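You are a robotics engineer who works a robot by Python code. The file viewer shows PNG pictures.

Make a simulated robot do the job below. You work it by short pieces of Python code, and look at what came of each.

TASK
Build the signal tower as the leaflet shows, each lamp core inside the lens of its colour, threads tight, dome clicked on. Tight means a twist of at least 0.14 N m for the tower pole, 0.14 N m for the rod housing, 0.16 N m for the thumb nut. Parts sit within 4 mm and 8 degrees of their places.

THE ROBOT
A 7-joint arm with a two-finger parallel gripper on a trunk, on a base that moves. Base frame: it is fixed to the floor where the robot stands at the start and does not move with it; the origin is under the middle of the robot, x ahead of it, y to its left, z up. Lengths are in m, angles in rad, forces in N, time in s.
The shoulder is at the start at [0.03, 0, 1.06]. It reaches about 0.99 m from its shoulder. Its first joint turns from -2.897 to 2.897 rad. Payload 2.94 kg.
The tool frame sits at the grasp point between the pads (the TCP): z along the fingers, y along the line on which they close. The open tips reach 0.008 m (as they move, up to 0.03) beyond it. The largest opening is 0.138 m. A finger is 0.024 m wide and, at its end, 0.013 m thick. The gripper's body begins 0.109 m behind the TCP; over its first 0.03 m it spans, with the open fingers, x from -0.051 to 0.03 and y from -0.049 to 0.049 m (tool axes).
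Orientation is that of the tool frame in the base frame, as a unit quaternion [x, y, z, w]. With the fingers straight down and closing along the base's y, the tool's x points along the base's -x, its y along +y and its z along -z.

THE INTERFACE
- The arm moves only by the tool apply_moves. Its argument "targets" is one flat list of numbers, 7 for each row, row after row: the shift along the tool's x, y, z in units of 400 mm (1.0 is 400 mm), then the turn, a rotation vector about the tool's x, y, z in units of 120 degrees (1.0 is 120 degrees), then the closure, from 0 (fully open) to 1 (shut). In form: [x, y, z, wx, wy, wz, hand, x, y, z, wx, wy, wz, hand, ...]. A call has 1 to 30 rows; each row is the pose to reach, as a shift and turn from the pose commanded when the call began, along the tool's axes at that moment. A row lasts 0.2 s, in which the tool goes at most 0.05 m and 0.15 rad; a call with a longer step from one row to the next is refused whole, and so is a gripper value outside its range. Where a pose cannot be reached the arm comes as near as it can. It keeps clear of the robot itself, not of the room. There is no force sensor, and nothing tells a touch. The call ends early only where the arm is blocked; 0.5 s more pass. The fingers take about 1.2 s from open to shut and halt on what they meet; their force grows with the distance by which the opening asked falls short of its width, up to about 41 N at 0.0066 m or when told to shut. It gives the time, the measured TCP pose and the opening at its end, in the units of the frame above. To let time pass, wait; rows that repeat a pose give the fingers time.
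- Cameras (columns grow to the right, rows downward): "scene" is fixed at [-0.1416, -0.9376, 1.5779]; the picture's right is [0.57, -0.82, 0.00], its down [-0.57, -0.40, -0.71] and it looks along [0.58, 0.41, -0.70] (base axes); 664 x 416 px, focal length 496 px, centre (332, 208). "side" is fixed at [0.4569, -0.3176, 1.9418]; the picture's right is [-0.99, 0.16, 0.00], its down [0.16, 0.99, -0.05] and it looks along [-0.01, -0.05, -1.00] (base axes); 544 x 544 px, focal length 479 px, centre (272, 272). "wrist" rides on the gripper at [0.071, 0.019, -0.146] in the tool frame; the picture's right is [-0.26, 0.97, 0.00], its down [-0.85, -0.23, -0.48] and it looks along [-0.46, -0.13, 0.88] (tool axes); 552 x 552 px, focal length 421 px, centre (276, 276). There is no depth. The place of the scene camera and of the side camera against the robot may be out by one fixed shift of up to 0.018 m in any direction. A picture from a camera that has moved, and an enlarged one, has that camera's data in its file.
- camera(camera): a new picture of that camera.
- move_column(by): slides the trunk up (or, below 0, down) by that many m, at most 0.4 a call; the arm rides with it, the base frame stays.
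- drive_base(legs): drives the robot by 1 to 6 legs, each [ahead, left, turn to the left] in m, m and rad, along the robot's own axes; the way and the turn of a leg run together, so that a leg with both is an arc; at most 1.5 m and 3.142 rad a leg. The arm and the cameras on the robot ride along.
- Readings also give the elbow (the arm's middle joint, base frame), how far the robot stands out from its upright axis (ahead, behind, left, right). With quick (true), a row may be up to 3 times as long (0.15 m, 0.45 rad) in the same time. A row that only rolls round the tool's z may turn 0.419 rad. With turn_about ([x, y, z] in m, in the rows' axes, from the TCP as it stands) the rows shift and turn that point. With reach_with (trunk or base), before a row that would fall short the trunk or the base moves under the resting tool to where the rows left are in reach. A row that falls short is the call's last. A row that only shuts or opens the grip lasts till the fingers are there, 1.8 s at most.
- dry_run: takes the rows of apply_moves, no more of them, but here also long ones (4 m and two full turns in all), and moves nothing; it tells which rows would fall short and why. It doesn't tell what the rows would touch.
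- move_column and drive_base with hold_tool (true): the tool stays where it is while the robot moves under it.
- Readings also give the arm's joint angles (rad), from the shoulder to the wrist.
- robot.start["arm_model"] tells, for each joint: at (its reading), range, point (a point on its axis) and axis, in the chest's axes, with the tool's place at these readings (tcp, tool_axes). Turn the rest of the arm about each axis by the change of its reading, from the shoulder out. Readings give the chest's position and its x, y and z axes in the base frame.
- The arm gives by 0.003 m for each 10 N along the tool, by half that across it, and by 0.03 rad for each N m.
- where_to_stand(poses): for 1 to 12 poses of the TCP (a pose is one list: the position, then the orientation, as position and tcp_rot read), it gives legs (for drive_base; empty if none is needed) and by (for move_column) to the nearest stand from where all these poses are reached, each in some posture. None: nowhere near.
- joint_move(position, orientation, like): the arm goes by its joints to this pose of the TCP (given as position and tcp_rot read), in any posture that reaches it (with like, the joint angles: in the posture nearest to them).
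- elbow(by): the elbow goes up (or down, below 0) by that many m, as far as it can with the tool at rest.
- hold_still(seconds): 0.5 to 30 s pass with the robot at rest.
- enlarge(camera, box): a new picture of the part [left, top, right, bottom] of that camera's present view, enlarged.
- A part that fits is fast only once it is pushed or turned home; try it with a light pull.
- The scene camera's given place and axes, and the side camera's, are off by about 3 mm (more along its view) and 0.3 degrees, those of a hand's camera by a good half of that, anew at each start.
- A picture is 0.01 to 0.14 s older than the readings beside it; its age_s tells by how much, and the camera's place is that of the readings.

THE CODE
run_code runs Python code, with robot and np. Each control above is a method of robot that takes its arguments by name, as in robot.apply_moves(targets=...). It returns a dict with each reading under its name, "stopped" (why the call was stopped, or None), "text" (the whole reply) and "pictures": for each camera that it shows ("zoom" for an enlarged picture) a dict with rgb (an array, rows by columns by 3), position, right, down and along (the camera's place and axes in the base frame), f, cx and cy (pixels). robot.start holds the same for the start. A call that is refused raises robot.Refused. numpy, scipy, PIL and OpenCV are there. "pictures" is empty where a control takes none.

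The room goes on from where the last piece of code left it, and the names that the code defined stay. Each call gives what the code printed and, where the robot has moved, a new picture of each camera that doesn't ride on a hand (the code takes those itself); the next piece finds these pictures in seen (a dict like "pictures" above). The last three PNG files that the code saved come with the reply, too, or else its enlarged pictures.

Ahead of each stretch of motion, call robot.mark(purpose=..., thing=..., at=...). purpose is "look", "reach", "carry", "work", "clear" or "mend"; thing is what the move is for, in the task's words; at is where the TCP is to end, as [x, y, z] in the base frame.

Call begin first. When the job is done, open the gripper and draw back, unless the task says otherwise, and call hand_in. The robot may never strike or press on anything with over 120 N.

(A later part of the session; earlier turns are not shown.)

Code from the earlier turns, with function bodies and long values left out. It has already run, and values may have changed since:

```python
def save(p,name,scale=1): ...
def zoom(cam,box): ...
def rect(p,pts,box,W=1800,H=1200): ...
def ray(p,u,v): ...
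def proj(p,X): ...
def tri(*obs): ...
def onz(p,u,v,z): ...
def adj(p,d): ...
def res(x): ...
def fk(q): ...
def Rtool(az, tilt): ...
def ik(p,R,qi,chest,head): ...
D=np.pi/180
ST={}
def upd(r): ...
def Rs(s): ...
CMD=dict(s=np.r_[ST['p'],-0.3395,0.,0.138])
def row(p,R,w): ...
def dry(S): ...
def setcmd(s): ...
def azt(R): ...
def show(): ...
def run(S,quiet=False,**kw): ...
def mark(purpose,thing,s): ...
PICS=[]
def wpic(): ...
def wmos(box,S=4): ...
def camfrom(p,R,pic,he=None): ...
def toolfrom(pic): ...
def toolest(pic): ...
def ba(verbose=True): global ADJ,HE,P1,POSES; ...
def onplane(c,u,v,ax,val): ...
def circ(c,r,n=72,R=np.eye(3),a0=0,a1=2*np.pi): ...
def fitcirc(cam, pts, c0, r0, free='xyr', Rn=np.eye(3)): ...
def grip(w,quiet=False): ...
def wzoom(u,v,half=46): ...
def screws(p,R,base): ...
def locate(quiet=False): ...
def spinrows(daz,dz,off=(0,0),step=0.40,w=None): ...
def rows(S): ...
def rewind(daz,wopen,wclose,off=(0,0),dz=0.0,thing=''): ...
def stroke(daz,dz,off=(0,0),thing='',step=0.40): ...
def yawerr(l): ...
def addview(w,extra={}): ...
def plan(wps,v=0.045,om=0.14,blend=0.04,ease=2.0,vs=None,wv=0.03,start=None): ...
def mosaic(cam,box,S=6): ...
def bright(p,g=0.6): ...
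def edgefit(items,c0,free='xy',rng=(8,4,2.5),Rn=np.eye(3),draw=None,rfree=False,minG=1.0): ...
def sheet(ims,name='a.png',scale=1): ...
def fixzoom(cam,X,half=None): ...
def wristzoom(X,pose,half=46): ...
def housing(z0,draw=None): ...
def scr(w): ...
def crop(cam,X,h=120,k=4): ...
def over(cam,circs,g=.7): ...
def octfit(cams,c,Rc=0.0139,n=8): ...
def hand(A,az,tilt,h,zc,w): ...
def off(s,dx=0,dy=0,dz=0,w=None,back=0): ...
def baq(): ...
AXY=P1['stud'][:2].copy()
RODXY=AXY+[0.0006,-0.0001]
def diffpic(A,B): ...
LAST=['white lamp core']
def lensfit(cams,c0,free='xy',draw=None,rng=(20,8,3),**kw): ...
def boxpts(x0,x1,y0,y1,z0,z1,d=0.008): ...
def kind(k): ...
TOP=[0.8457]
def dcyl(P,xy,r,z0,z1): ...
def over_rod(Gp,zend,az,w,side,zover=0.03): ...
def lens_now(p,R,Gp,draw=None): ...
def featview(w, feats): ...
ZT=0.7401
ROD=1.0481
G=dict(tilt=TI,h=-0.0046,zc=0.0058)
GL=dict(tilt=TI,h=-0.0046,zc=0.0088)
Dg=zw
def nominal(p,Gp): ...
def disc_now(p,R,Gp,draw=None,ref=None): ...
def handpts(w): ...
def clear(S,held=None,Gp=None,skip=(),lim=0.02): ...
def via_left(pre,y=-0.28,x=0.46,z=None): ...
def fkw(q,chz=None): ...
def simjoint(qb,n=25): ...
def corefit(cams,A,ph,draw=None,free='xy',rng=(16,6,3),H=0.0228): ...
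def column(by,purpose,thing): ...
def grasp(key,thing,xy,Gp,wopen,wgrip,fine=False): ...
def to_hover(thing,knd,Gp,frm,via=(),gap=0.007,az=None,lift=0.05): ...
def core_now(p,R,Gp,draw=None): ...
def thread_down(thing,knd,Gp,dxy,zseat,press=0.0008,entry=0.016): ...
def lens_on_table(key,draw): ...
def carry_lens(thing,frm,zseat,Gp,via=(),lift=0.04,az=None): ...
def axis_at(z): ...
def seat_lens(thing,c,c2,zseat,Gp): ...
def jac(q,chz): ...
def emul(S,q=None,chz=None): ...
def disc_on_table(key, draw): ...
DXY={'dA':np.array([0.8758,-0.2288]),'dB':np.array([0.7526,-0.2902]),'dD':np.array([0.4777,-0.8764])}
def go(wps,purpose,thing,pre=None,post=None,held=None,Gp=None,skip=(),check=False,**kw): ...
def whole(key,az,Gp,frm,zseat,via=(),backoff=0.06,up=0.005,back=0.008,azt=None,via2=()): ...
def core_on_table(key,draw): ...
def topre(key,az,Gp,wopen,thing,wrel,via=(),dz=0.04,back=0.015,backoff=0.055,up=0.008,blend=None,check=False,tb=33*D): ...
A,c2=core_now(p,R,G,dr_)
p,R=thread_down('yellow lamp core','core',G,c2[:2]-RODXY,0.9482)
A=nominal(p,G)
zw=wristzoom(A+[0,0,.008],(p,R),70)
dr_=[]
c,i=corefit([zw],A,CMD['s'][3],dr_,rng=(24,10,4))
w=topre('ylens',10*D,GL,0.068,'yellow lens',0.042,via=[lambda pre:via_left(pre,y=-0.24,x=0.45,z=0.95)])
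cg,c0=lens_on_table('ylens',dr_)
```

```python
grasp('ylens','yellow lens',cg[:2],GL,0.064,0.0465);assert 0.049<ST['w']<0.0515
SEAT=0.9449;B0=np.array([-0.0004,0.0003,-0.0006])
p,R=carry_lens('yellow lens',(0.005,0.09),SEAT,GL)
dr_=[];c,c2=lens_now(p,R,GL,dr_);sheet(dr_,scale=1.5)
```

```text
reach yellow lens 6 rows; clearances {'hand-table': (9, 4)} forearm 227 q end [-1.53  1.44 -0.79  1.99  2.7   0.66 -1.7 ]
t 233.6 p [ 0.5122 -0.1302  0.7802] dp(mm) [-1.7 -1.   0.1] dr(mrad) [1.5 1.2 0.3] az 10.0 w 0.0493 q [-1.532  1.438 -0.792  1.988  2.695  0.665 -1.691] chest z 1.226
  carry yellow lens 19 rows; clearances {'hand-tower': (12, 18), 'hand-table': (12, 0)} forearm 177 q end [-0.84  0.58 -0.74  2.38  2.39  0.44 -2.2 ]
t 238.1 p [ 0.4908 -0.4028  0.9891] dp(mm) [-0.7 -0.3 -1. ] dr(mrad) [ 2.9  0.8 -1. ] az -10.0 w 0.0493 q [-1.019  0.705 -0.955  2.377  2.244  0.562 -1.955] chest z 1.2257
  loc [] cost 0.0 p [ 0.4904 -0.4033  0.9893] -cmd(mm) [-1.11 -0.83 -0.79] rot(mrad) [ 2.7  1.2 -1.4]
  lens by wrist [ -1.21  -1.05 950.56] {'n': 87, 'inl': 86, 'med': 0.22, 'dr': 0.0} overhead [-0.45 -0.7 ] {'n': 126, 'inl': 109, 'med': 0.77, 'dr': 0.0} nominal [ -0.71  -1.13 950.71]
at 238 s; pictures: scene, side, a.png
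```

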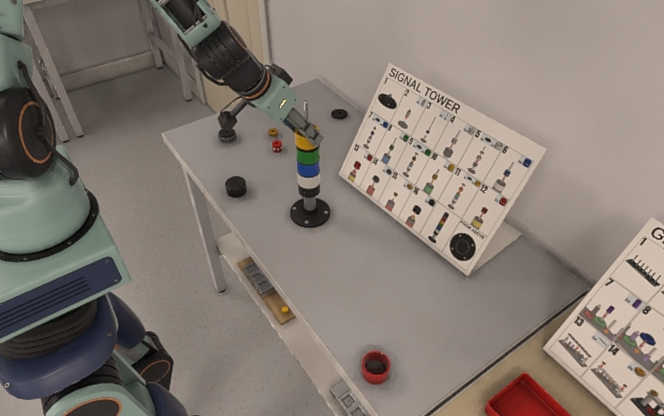

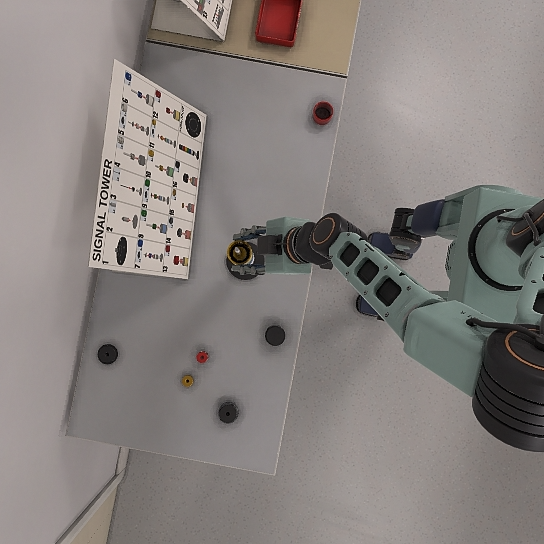

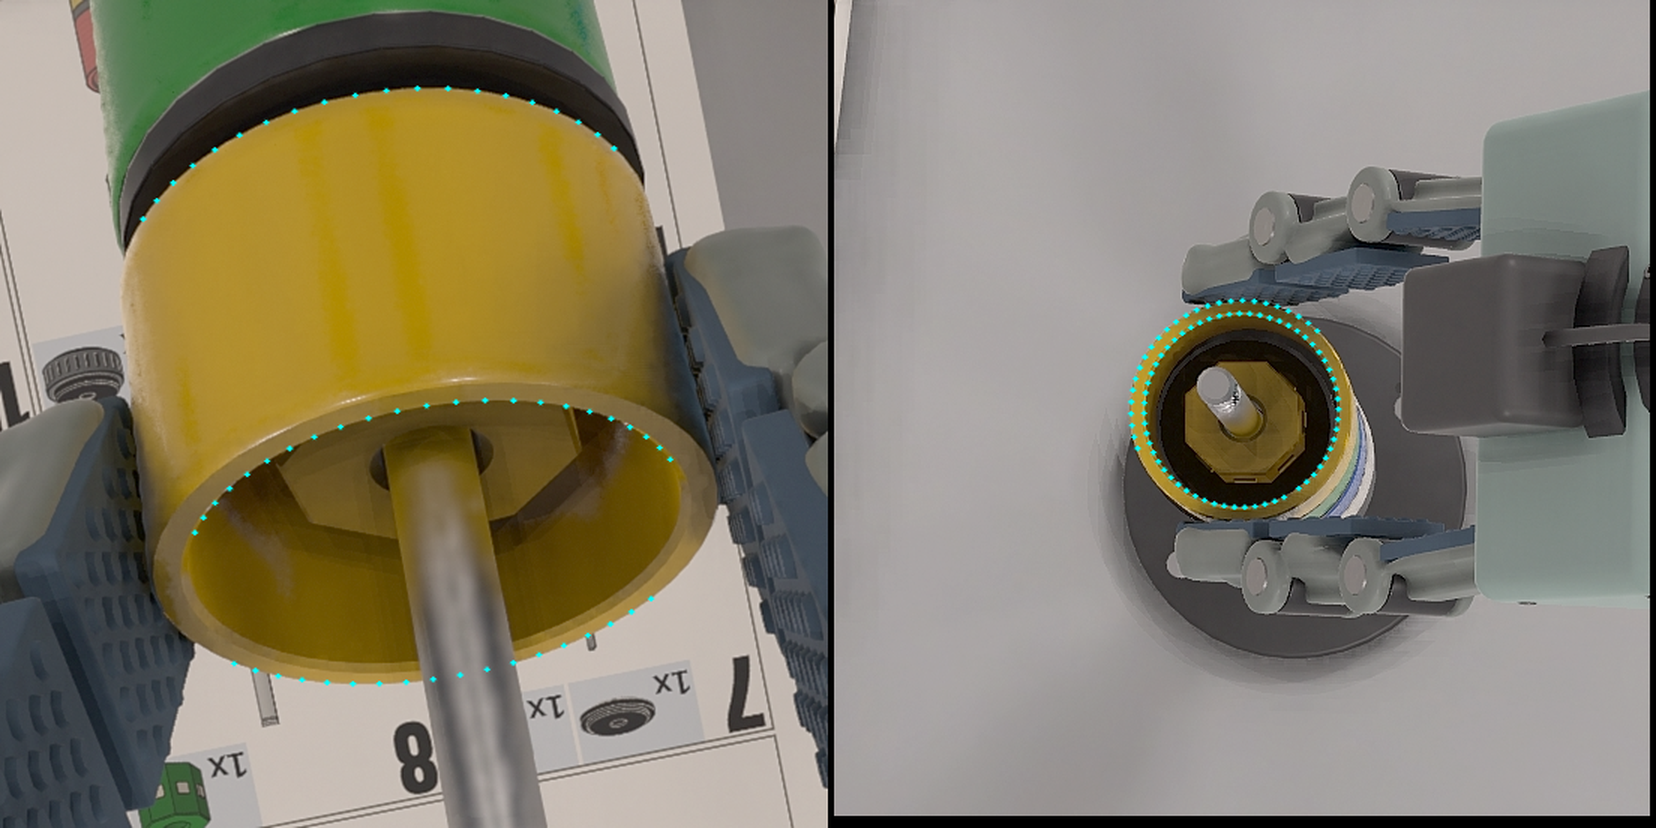

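```python
c=seat_lens('yellow lens',c,c2,SEAT,GL);TOP[0]=0.975
GD2=dict(tilt=42*D,h=-0.0064,zc=0.0018);AZA=3*D
g=hand(np.r_[DXY['dA'],ZT],AZA,w=0.068,**GD2);pre=off(g,dz=0.04,back=0.015);hi=off(pre,dz=0.13)
s0=off(CMD['s'],w=0.066);a=off(s0,dz=0.008,back=0.055);a[4]=33*D
b=np.r_[0.46,-0.25,0.99,-4*D,36*D,0.068]
kw=dict(vs=[0.03,0.045,0.045],blend=[0.02,0.09])
S=go([a,b,hi],"reach","divider disc",pre=[s0],check=True,**kw)
S2_=np.array([off(hi,dz=-z) for z in np.linspace(0,0.13,6)]+[g]);sv=CMD['s'].copy();CMD['s']=hi;print(clear(S2_,skip=['dA'],lim=0.05));CMD['s']=sv
E=emul(S);E2=emul([pre,g],q=E[-1][0],chz=1.225-0.13);print([(e[0].round(2),round(e[1],3),round(e[2],3),e[3]) for e in E2])
```

```text
carry yellow lens 3 rows; clearances {'hand-tower': (5, 2)} forearm 172 q end [-1.02  0.73 -0.95  2.37  2.27  0.58 -1.96]
t 239.0 p [ 0.4923 -0.4016  0.984 ] dp(mm) [-0.   0.3  0.5] dr(mrad) [ 1.   0.9 -1.6] az -10.0 w 0.0493 q [-1.018  0.73  -0.948  2.372  2.265  0.578 -1.958] chest z 1.2258
  loc [] cost 0.0 p [ 0.4915 -0.4013  0.9841] -cmd(mm) [-0.77  0.57  0.61] rot(mrad) [ 2.4  0.7 -1.5]
  lens by wrist [  0.05   0.97 945.26] {'n': 84, 'inl': 81, 'med': 0.22, 'dr': 0.0} overhead [ 0.84 -0.15] {'n': 127, 'inl': 94, 'med': 0.51, 'dr': 0.0} nominal [  0.46   0.91 945.45]
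  reach divider disc 17 rows; clearances {'hand-tower': (1, 0)} forearm 148 q end [-0.24  1.28  0.5   0.95  1.97 -0.38 -2.33]
{'hand-leaflet': (33, 6), 'hand-table': (1, 6), 'hand-rcore': (47, 6)}
[(array([-0.24,  1.28,  0.5 ,  0.95,  1.97, -0.39, -2.33]), np.float64(0.062), np.float64(0.153), array([ 0.3675, -0.3388,  1.1688])), (array([-0.27,  1.43,  0.54,  0.77,  1.99, -0.4 , -2.43]), np.float64(0.051), np.float64(0.134), array([ 0.3746, -0.3304,  1.1179]))]
at 239 s; pictures: scene, side, a.png
```

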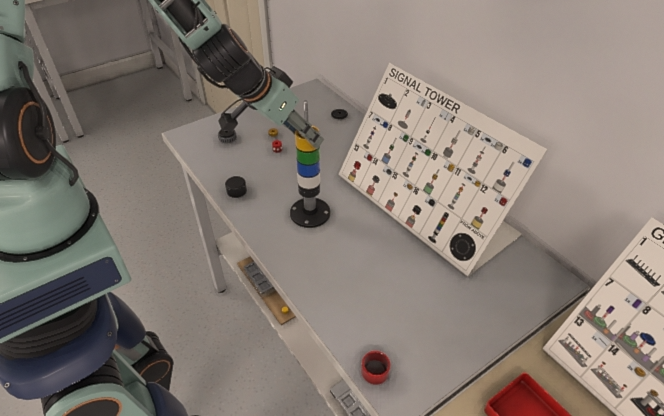

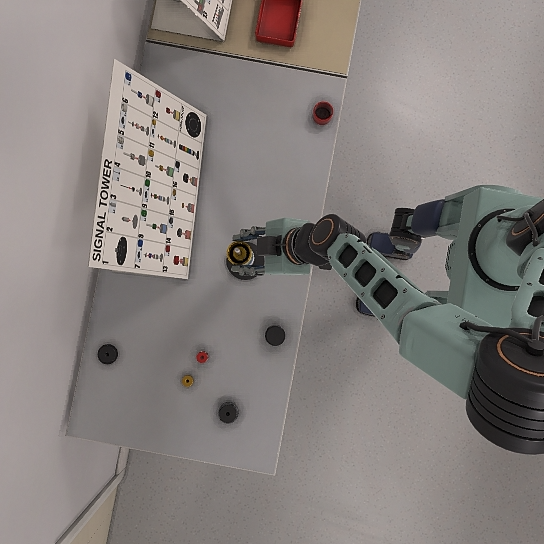

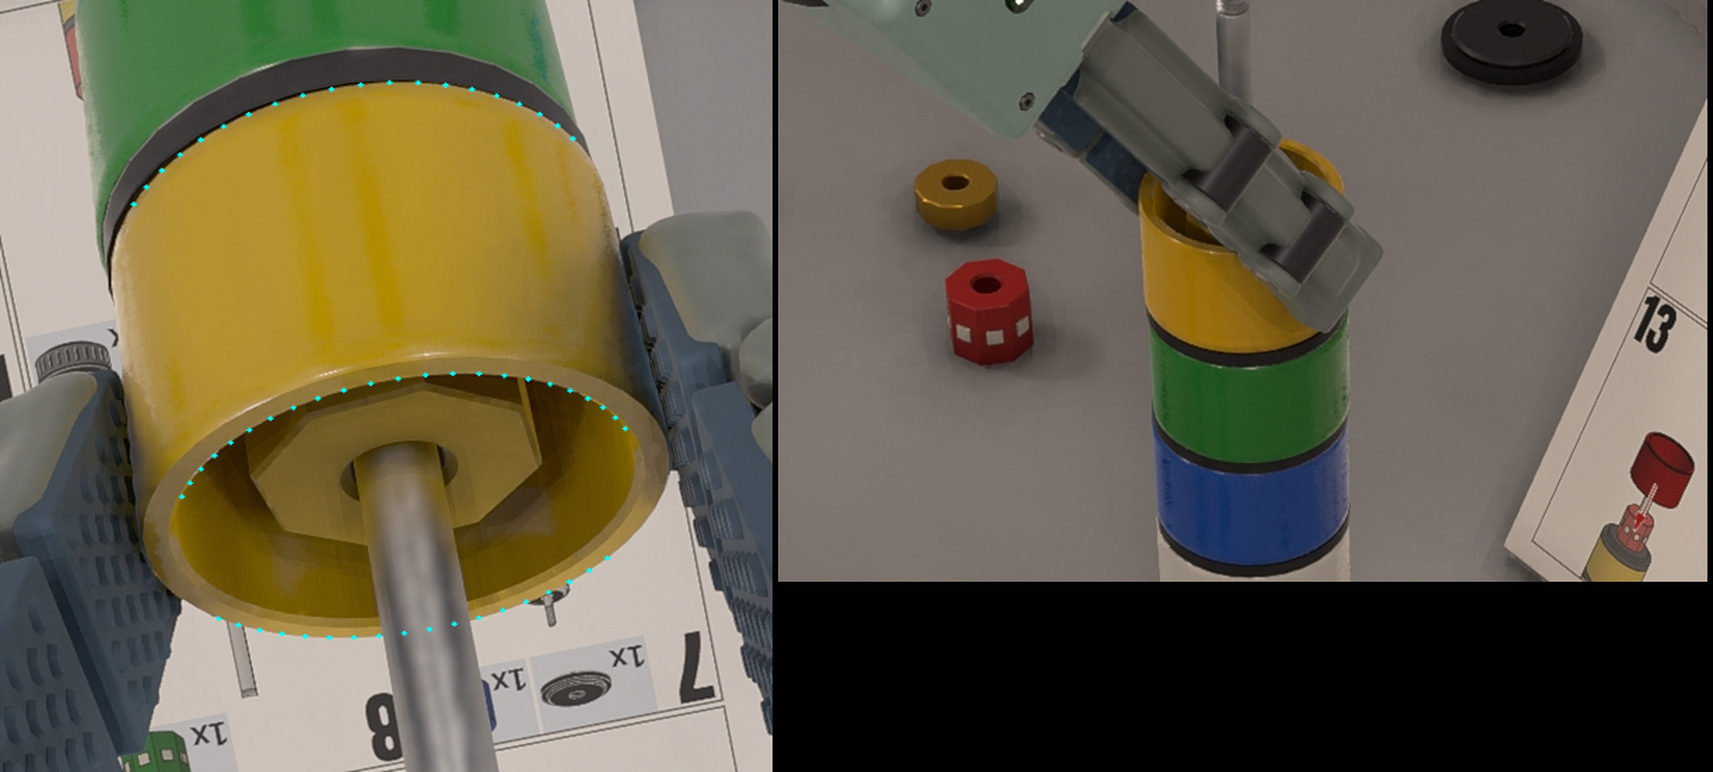

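```python
mark("clear","yellow lens",s0);run([s0],quiet=True)
go([a,b,hi],"reach","divider disc",**kw)
E2=emul([pre,g],chz=ST['r']['chest position'][2]-0.13);print([(e[0].round(2),round(e[1],3),round(e[2],3),e[3]) for e in E2])
assert min(min(e[1],e[2]) for e in E2)>0.035
column(-0.13,"reach","divider disc");LAST[0]='divider disc'
locate();w=PICS[-1]
dr_=[];c,c3,c0=disc_on_table('dA',dr_);sheet(dr_+[w['rgb']],scale=1.3)
```

```text
reach divider disc 16 rows; clearances {'hand-tower': (7, 0)} forearm 148 q end [-0.24  1.28  0.5   0.95  1.97 -0.38 -2.33]
t 243.4 p [ 0.8473 -0.2298  0.9391] dp(mm) [-1.2  0.4 -1.6] dr(mrad) [-3.4  0.9 -4.4] az 3.0 w 0.068 q [-0.257  1.283  0.476  0.942  1.993 -0.38  -2.328] chest z 1.2257
[(array([-0.25,  1.28,  0.48,  0.95,  1.99, -0.38, -2.33]), np.float64(0.064), np.float64(0.153), array([ 0.3674, -0.3367,  1.1701])), (array([-0.27,  1.42,  0.53,  0.77,  2.01, -0.4 , -2.43]), np.float64(0.052), np.float64(0.134), array([ 0.3746, -0.3288,  1.1189]))]
t 245.6 p [ 0.8459 -0.2299  0.8095] dp(mm) [-2.6  0.3 -1.2] dr(mrad) [-2.3  0.2 -1.8] az 3.0 w 0.068 q [-0.257  1.279  0.475  0.946  1.988 -0.377 -2.321] chest z 1.096
   None [-0.316, 0.138]
  loc [] cost 0.0 p [ 0.8463 -0.2303  0.8099] -cmd(mm) [-2.2  -0.11 -0.8 ] rot(mrad) [-2.  -0.  -1.8]
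   dA xy-fit [-0.51 -0.43  0.  ] {'n': 64, 'inl': 59, 'med': 0.23, 'dr': 0.0} xyz-fit [ 0.1  -0.47 -0.44] {'n': 106, 'inl': 88, 'med': 0.31, 'dr': 0.0}
at 246 s; pictures: scene, side, a.png
```

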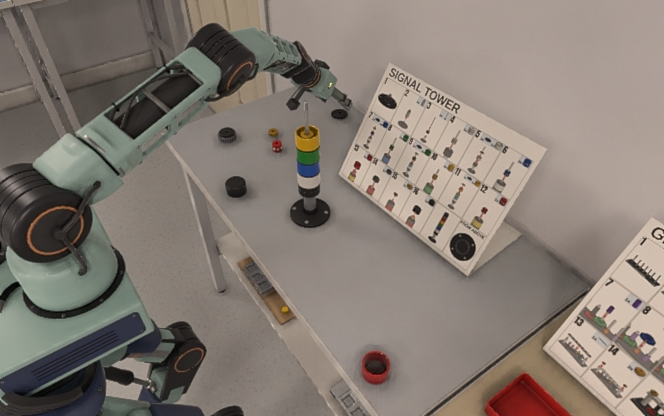

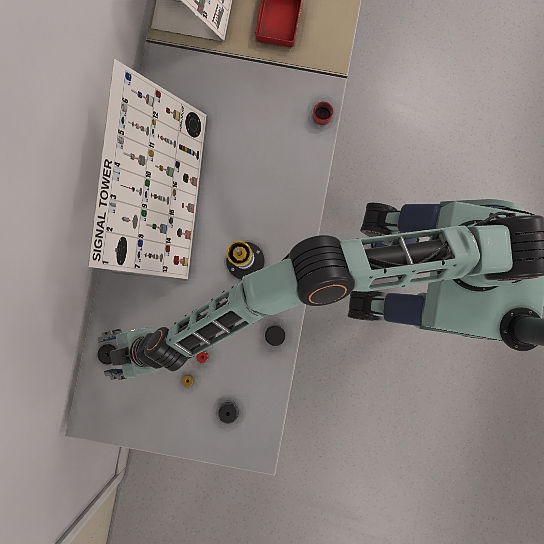

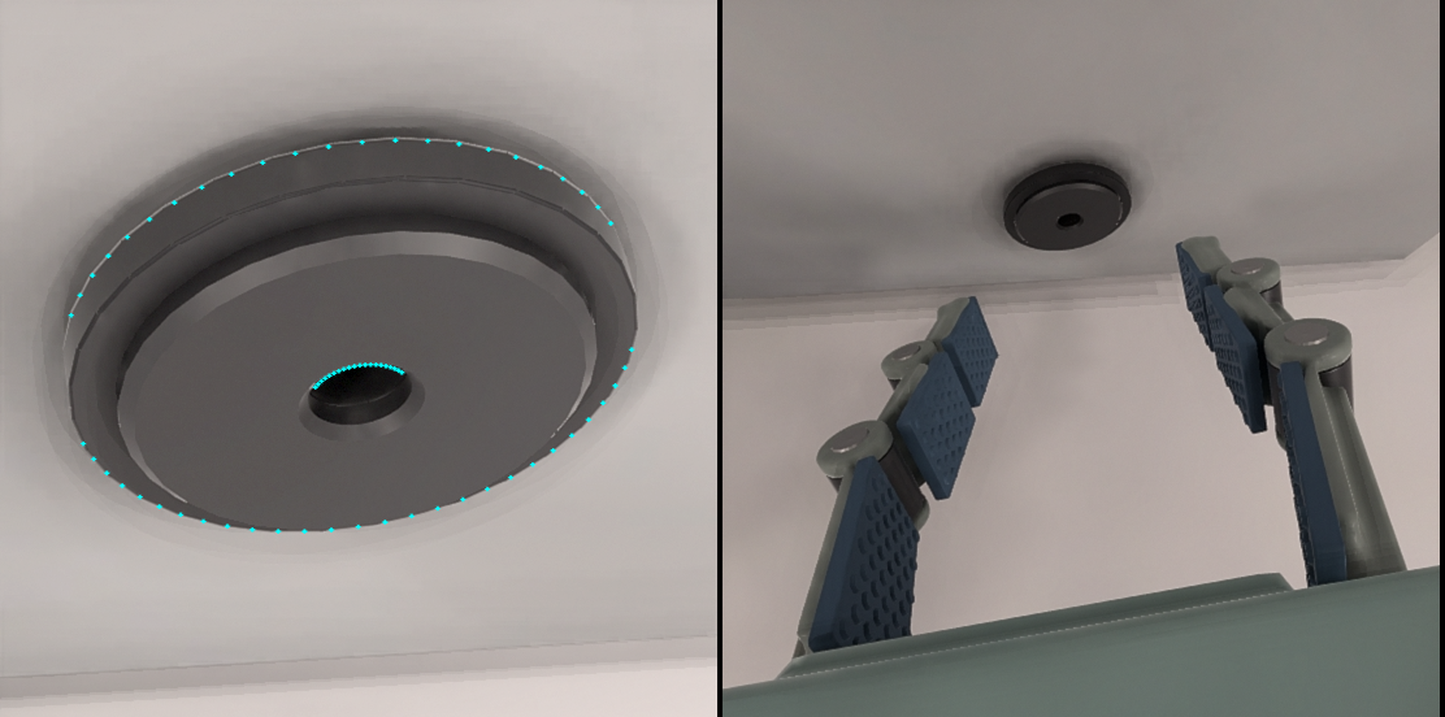

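```python
grasp('dA','divider disc',c[:2],dict(GD2,zc=0.0019),0.064,0.046,fine=True);assert 0.049<ST['w']<0.051
p,R=PICS[-1]['pose'];zg=wristzoom(c0+[0,0,.005],(p,R),85);sheet([bright(zg)['rgb'],bright(Dg)['rgb']],scale=1.4)
```

```text
reach divider disc 7 rows; clearances {'hand-table': (2, 6)} forearm 51 q end [-0.27  1.43  0.54  0.75  2.02 -0.41 -2.45]
t 248.3 p [ 0.8644 -0.2282  0.7706] dp(mm) [-0.8  1.6 -1. ] dr(mrad) [-2.3  2.8 -1.8] az 3.0 w 0.0499 q [-0.272  1.438  0.548  0.742  2.007 -0.417 -2.449] chest z 1.096
at 248 s; pictures: scene, side, a.png
```

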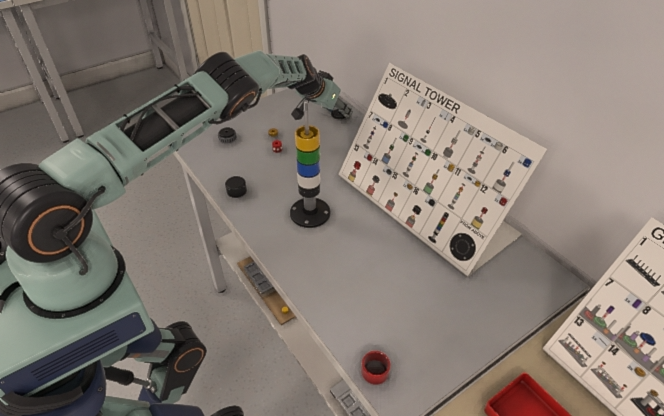

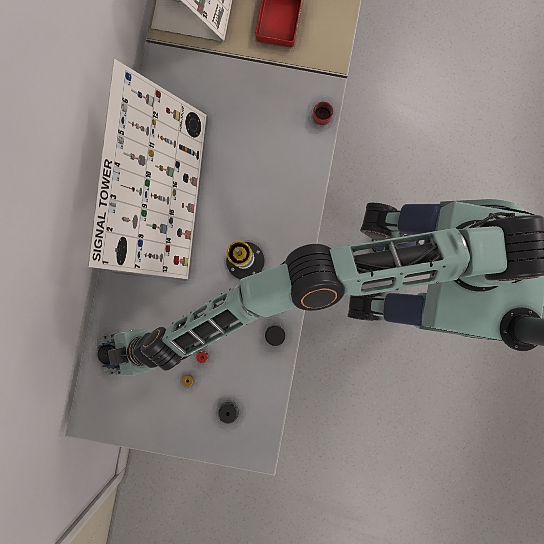

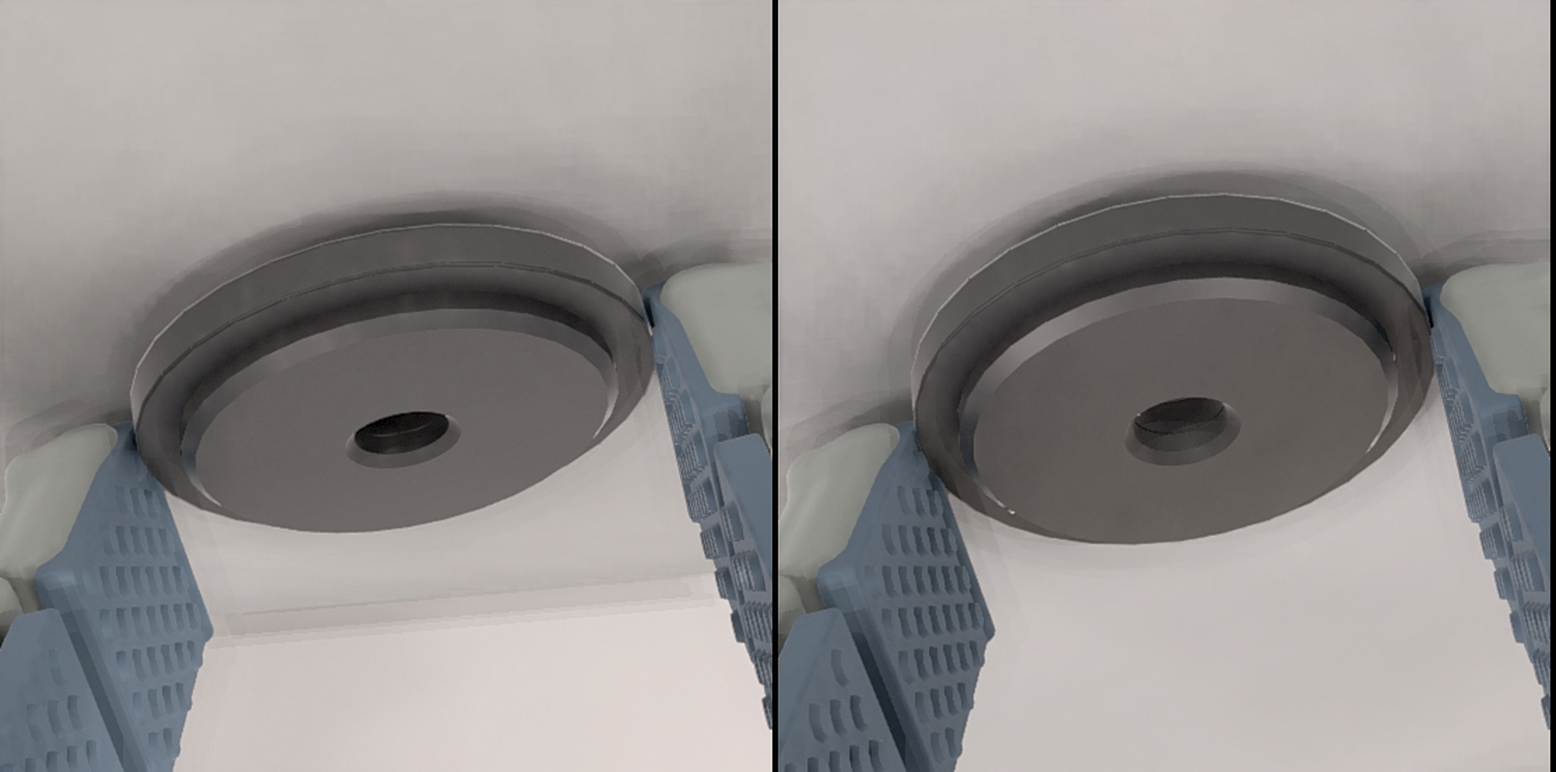

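```python
column(0.13,"carry","divider disc")
BT=np.array([-0.0003,0.0002,-0.0006])
p,R=to_hover('divider disc','disc',GD2,(0.06,0.06),lift=0,az=-5*D)
dr_=[];c,c2,zt=disc_now(p,R,GD2,dr_)
dr_.append(over(crop(zt,np.r_[RODXY,ROD],40,8),[(np.r_[RODXY,ROD],0.0029)],.5));sheet(dr_)
```

```text
t 250.4 p [ 0.8649 -0.2291  0.9002] dp(mm) [-0.3  0.7 -1.4] dr(mrad) [-4.2  2.7 -2.5] az 3.0 w 0.0499 q [-0.276  1.438  0.543  0.74   2.011 -0.414 -2.449] chest z 1.2264
   None [-0.446, 0.008]
  carry divider disc 15 rows; clearances {} forearm 125 q end [-1.06  0.32 -1.02  2.44  2.17  0.4  -2.16]
t 253.9 p [ 0.4906 -0.4016  1.0848] dp(mm) [-0.4  1.8 -1.5] dr(mrad) [0.7 0.2 1.8] az -5.0 w 0.0499 q [-1.019  0.304 -0.97   2.438  2.204  0.382 -2.203] chest z 1.224
  disc by wrist [  -1.69    0.8  1054.66] {'n': 53, 'inl': 46, 'med': 0.42, 'dr': 0.0} overhead [-0.54  1.33] {'n': 160, 'inl': 135, 'med': 0.51, 'dr': 0.0} nominal [  -0.04    0.71 1053.96]
at 254 s; pictures: scene, side, a.png
```

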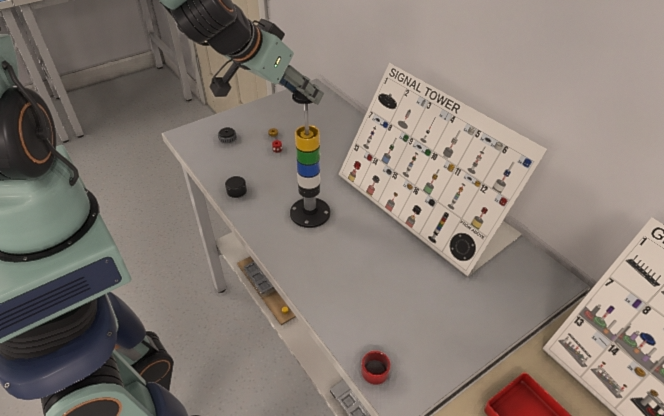

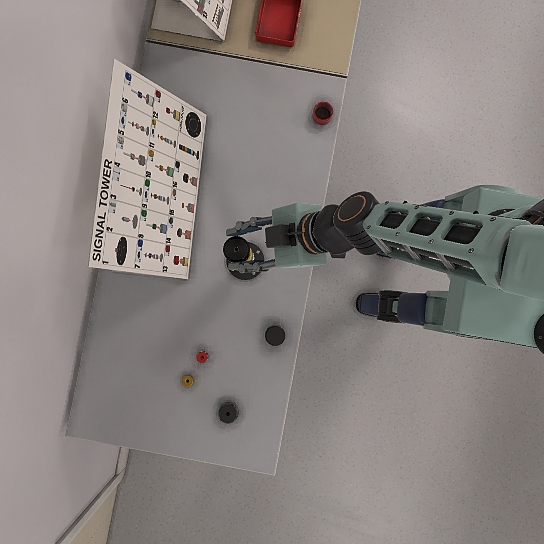

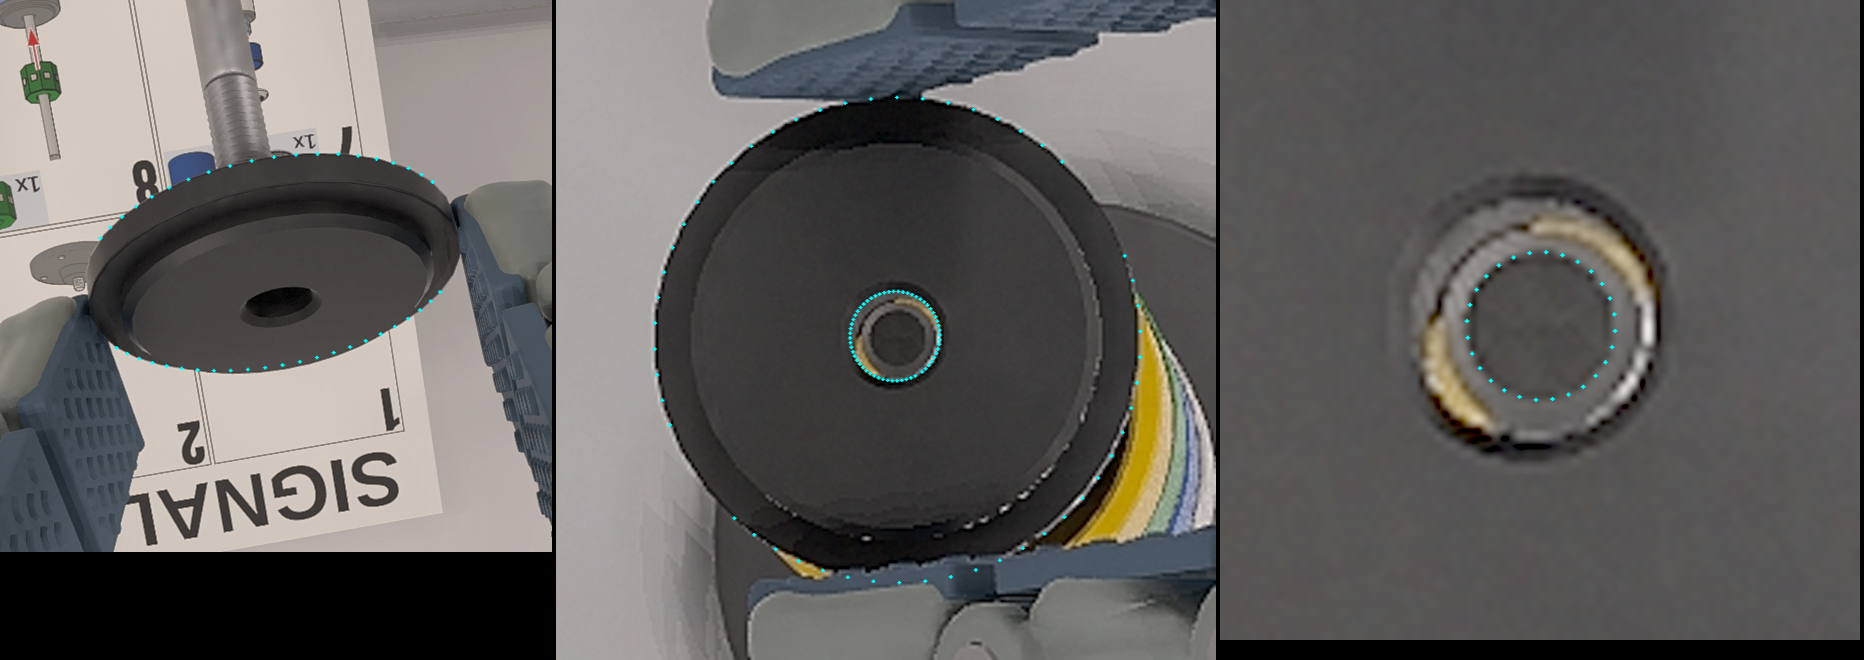

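```python
p,R=thread_down('divider disc','disc',GD2,c2[:2]-RODXY,0.9723,press=0.0006)
dr_=[];c,c2,zt=disc_now(p,R,GD2,dr_);ims=[dr_[0],fixzoom('scene',np.r_[AXY,0.97])['rgb']]
assert abs(nominal(p,GD2)[2]-0.9723)<0.002
TOP[0]=0.9823
w=topre('rcore',1.5*D,G,0.044,'red lamp core',0.064,via=[lambda pre:np.r_[0.46,-0.26,0.98,-2*D,34*D,0.05]])
dr_=[];cg,c0=core_on_table('rcore',dr_);sheet(ims+dr_)
```

```text
carry divider disc 8 rows; clearances {'hand-tower': (0, 7)} forearm 190 q end [-0.94  0.66 -0.9   2.45  2.45  0.71 -2.29]
t 255.8 p [ 0.4911 -0.4045  1.0022] dp(mm) [-0.4  0.3  0.3] dr(mrad) [ 0.6 -2.3  1.8] az -5.0 w 0.0499 q [-0.934  0.663 -0.897  2.452  2.452  0.714 -2.293] chest z 1.2237
  loc [] cost 0.0 p [ 0.4908 -0.4042  1.002 ] -cmd(mm) [-0.76  0.58  0.07] rot(mrad) [ 1.  -2.6  1.7]
  disc by wrist [ -1.72  -0.73 972.19] {'n': 53, 'inl': 41, 'med': 0.52, 'dr': 0.0} overhead [ 0.01 -0.78] {'n': 153, 'inl': 103, 'med': 0.84, 'dr': 0.0} nominal [  0.08  -0.95 971.37]
  reach red lamp core 15 rows; clearances {'hand-tower': (-1, 0)} forearm 155 q end [-1.06  1.19 -0.54  1.77  2.64  0.35 -2.01]
Traceback (most recent call last):
  File "code99", line 6, in <module>
    w=topre('rcore',1.5*D,G,0.044,'red lamp core',0.064,via=[lambda pre:np.r_[0.46,-0.26,0.98,-2*D,34*D,0.05]])
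  File "code87", line 7, in topre
    go(wps,"reach",thing,pre=[s0],check=True,**kw)
    ~~^^^^^^^^^^^^^^^^^^^^^^^^^^^^^^^^^^^^^^^^^^^^
  File "code73", line 10, in go
    if fa<0.02 or any(d<(0 if k in('hand-table','hand-tower') else 5) for k,(d,i) in cl.items()):raise RuntimeError('clearance')
                                                                                                 ^^^^^^^^^^^^^^^^^^^^^^^^^^^^^^^
RuntimeError: clearance
at 256 s; pictures: scene, side, 785_zoom.png, 786_zoom.png, 787_zoom.png
```

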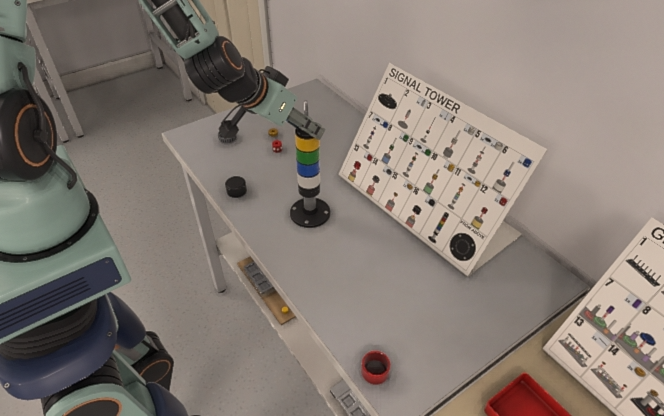

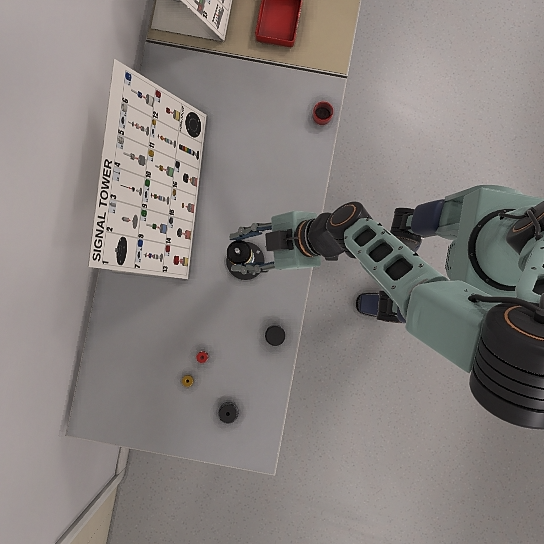

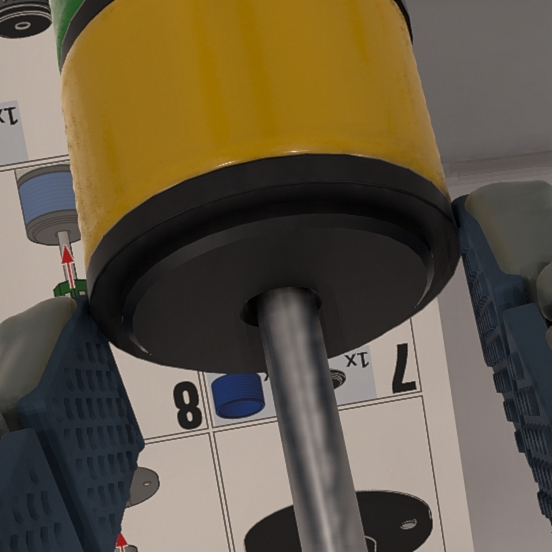

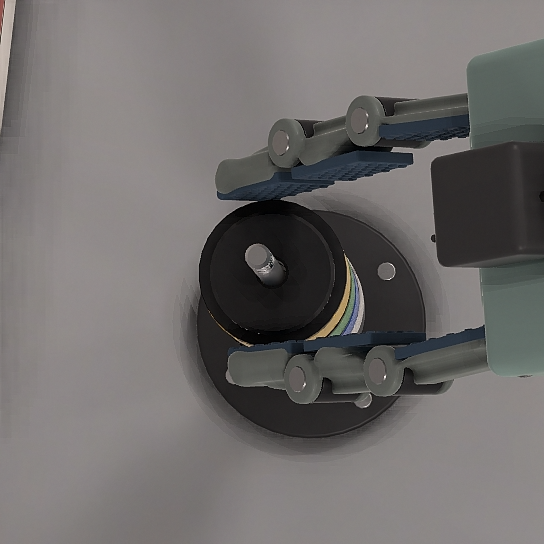

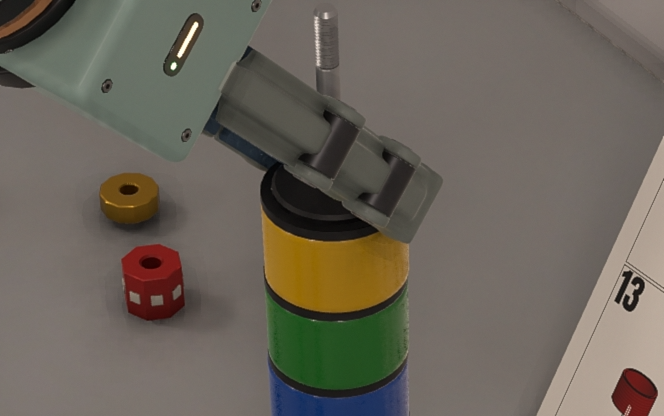

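```python
w=topre('rcore',1.5*D,G,0.044,'red lamp core',0.069,via=[lambda pre:np.r_[0.46,-0.26,0.98,-2*D,34*D,0.05]])
dr_=[];cg,c0=core_on_table('rcore',dr_);sheet(dr_+[w['rgb'],fixzoom('scene',np.r_[AXY,0.96])['rgb']])
```

```text
reach red lamp core 15 rows; clearances {'hand-tower': (0, 0)} forearm 155 q end [-1.06  1.19 -0.54  1.77  2.64  0.35 -2.01]
t 259.9 p [ 0.6162 -0.1851  0.8148] dp(mm) [-1.   1.5 -1.5] dr(mrad) [ 5.4  1.6 -3.5] az 1.5 w 0.0442 q [-1.1    1.218 -0.588  1.766  2.581  0.365 -1.897] chest z 1.2241
  loc [] cost 0.0 p [ 0.6165 -0.1857  0.815 ] -cmd(mm) [-0.77  0.87 -1.3 ] rot(mrad) [ 4.5  1.6 -3.6]
   rcore [ 1.14 -0.28  0.  ] {'ph': np.float64(2.5), 'n': 49, 'inl': 25}
at 260 s; pictures: scene, side, a.png
```

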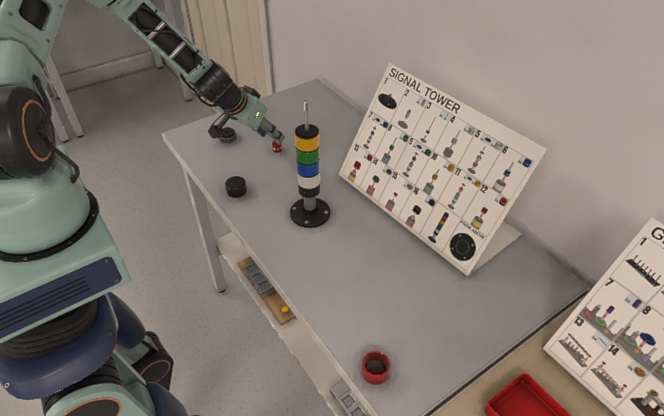

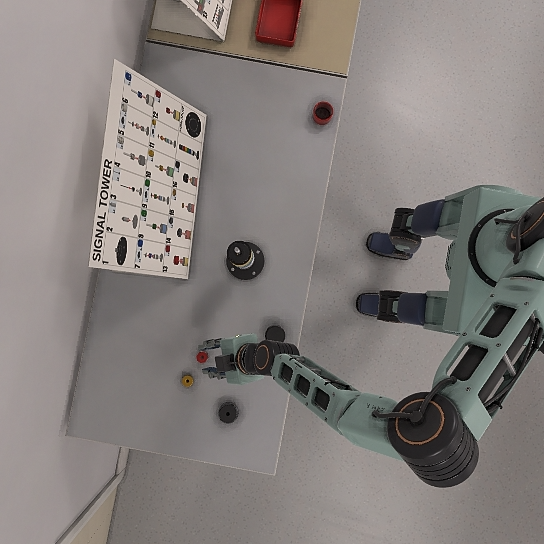

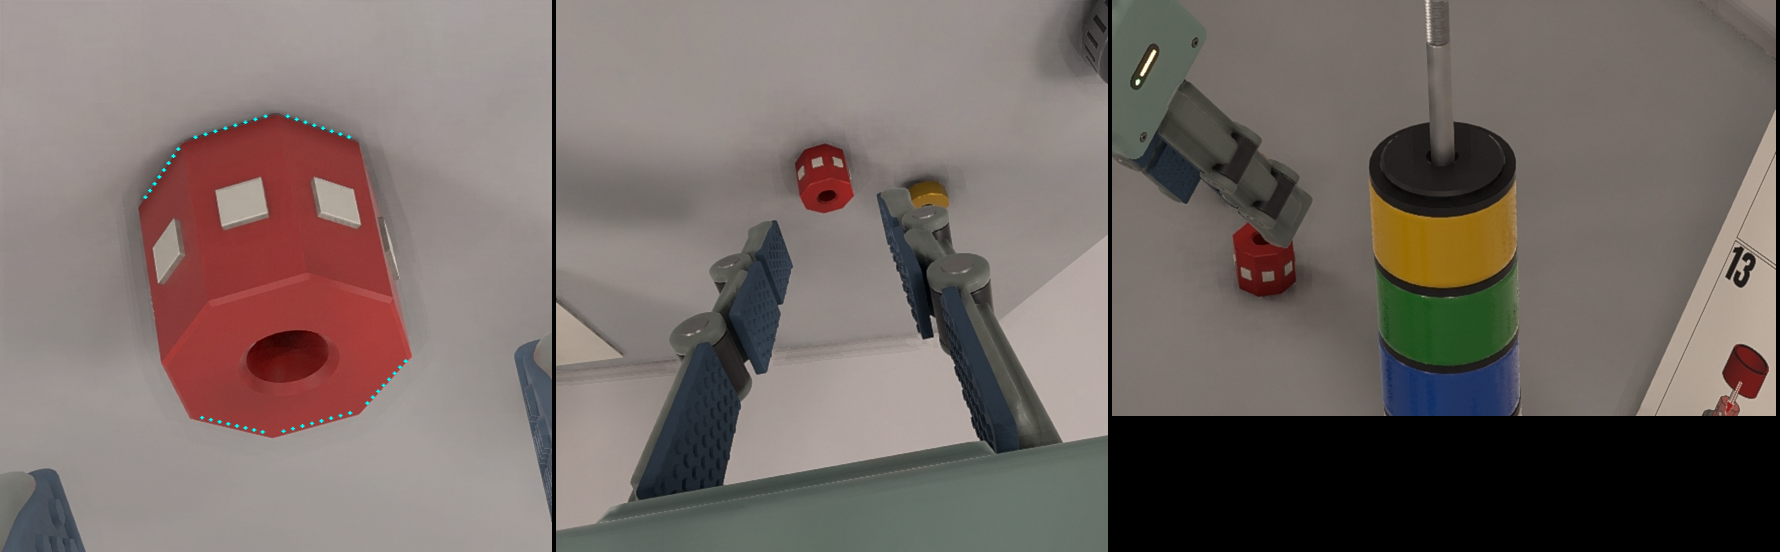

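```python
grasp('rcore','red lamp core',(cg[:2]+c0[:2])/2,G,0.040,0.0225);assert 0.025<ST['w']<0.028
p,R=to_hover('red lamp core','core',G,(0.035,0.07))
dr_=[];A,c2=core_now(p,R,G,dr_);sheet(dr_)
```

```text
reach red lamp core 6 rows; clearances {'hand-table': (6, 5)} forearm 156 q end [-1.07  1.32 -0.58  1.65  2.6   0.36 -1.89]
t 262.3 p [ 0.6334 -0.1855  0.7763] dp(mm) [ 0.2  1.4 -0.7] dr(mrad) [-1.5 -0.4 -1.5] az 1.5 w 0.026 q [-1.073  1.339 -0.583  1.644  2.606  0.36  -1.876] chest z 1.2268
  carry red lamp core 16 rows; clearances {'hand-rod': (16, 15), 'hand-table': (8, 0)} forearm 147 q end [-0.1   0.17  0.08  2.34  2.43 -0.03 -2.42]
t 265.8 p [ 0.4906 -0.4009  1.0901] dp(mm) [-1.4  1.6 -1.2] dr(mrad) [1.9 3.4 2.9] az -10.0 w 0.026 q [-0.061  0.169  0.122  2.335  2.443 -0.04  -2.44 ] chest z 1.2251
  core by wrist [  -1.66    1.12 1054.48] {'ph': np.float64(-9.4), 'n': 47, 'inl': 25} overhead [-0.2   0.74] {'ph': np.float64(-9.6), 'n': 52, 'inl': 22} nominal [  -1.21    1.18 1054.48]
at 266 s; pictures: scene, side, a.png
```

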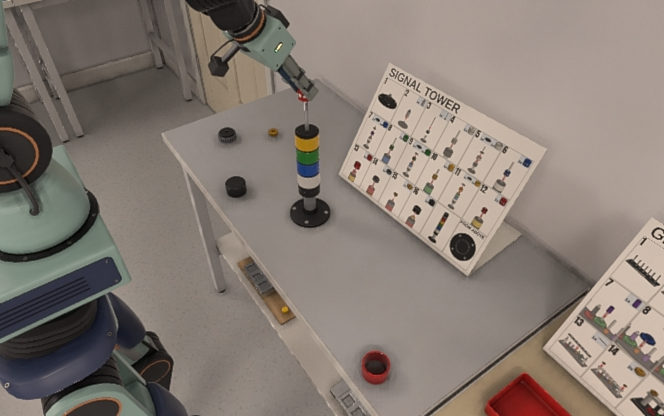

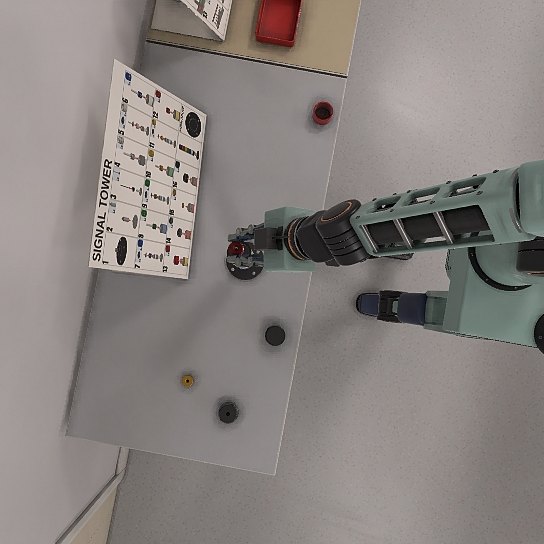

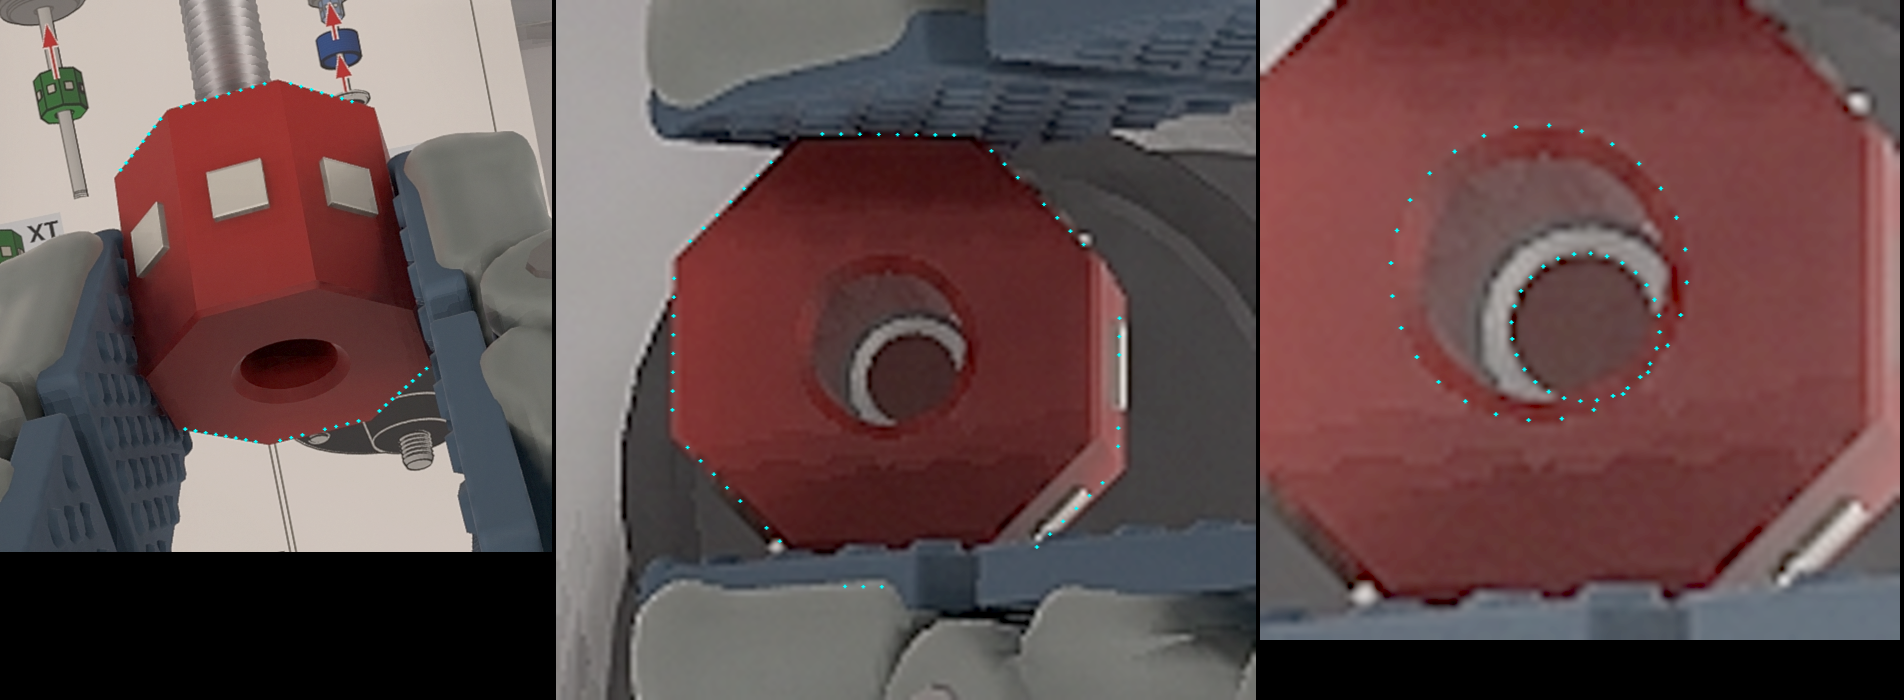

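```python
s1=off(CMD['s'],dx=0.0003,dy=-0.0007,dz=-0.003)
S=np.array([off(s1,dz=-z) for z in np.linspace(0,0.07,15)]);print(dry(S));print(np.array([e[0] for e in emul(S)]).round(2))
```

```text
every row is in reach
[[-0.12  0.17  0.06  2.34  2.43 -0.02 -2.42]
 [-0.19  0.19 -0.02  2.34  2.41 -0.   -2.4 ]
 [-0.27  0.2  -0.1   2.35  2.41  0.02 -2.4 ]
 [-0.33  0.21 -0.16  2.35  2.42  0.04 -2.4 ]
 [-0.37  0.23 -0.22  2.35  2.44  0.06 -2.41]
 [-0.41  0.24 -0.26  2.36  2.46  0.08 -2.42]
 [-0.45  0.26 -0.29  2.36  2.48  0.1  -2.44]
 [-0.47  0.28 -0.32  2.36  2.49  0.12 -2.45]
 [-0.49  0.29 -0.35  2.36  2.51  0.14 -2.46]
 [-0.51  0.31 -0.37  2.37  2.52  0.16 -2.47]
 [-0.52  0.33 -0.38  2.37  2.54  0.18 -2.48]
 [-0.54  0.34 -0.4   2.37  2.55  0.19 -2.49]
 [-0.55  0.36 -0.41  2.37  2.56  0.21 -2.49]
 [-0.55  0.38 -0.42  2.37  2.58  0.23 -2.5 ]
 [-0.56  0.4  -0.43  2.37  2.59  0.25 -2.51]]
at 266 s; pictures: scene, side
```

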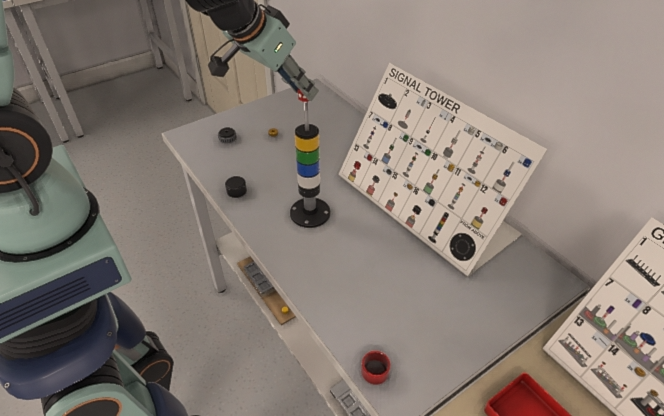

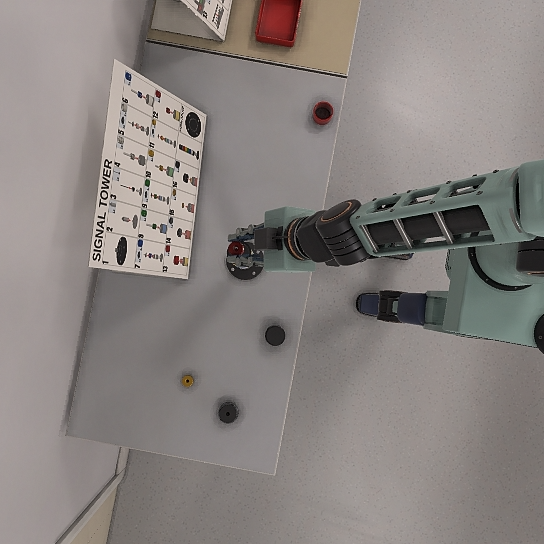

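```python
p,R=thread_down('red lamp core','core',G,c2[:2]-RODXY,0.9823)
print(nominal(p,G))
import inspect
```

```text
carry red lamp core 8 rows; clearances {'hand-rod': (8, 5), 'hand-tower': (4, 7)} forearm 196 q end [-0.59  0.41 -0.46  2.37  2.55  0.26 -2.47]
t 267.6 p [ 0.4912 -0.4029  1.0159] dp(mm) [-1.   0.3 -0.8] dr(mrad) [-2.4 -2.6  1.7] az -10.0 w 0.026 q [-0.653  0.419 -0.524  2.375  2.503  0.279 -2.402] chest z 1.2249
  loc [] cost 0.0 p [ 0.4909 -0.403   1.0164] -cmd(mm) [-1.29  0.29 -0.36] rot(mrad) [-1.6 -2.3  2.3]
[ 0.5022 -0.4049  0.9807]
at 268 s; pictures: scene, side
```

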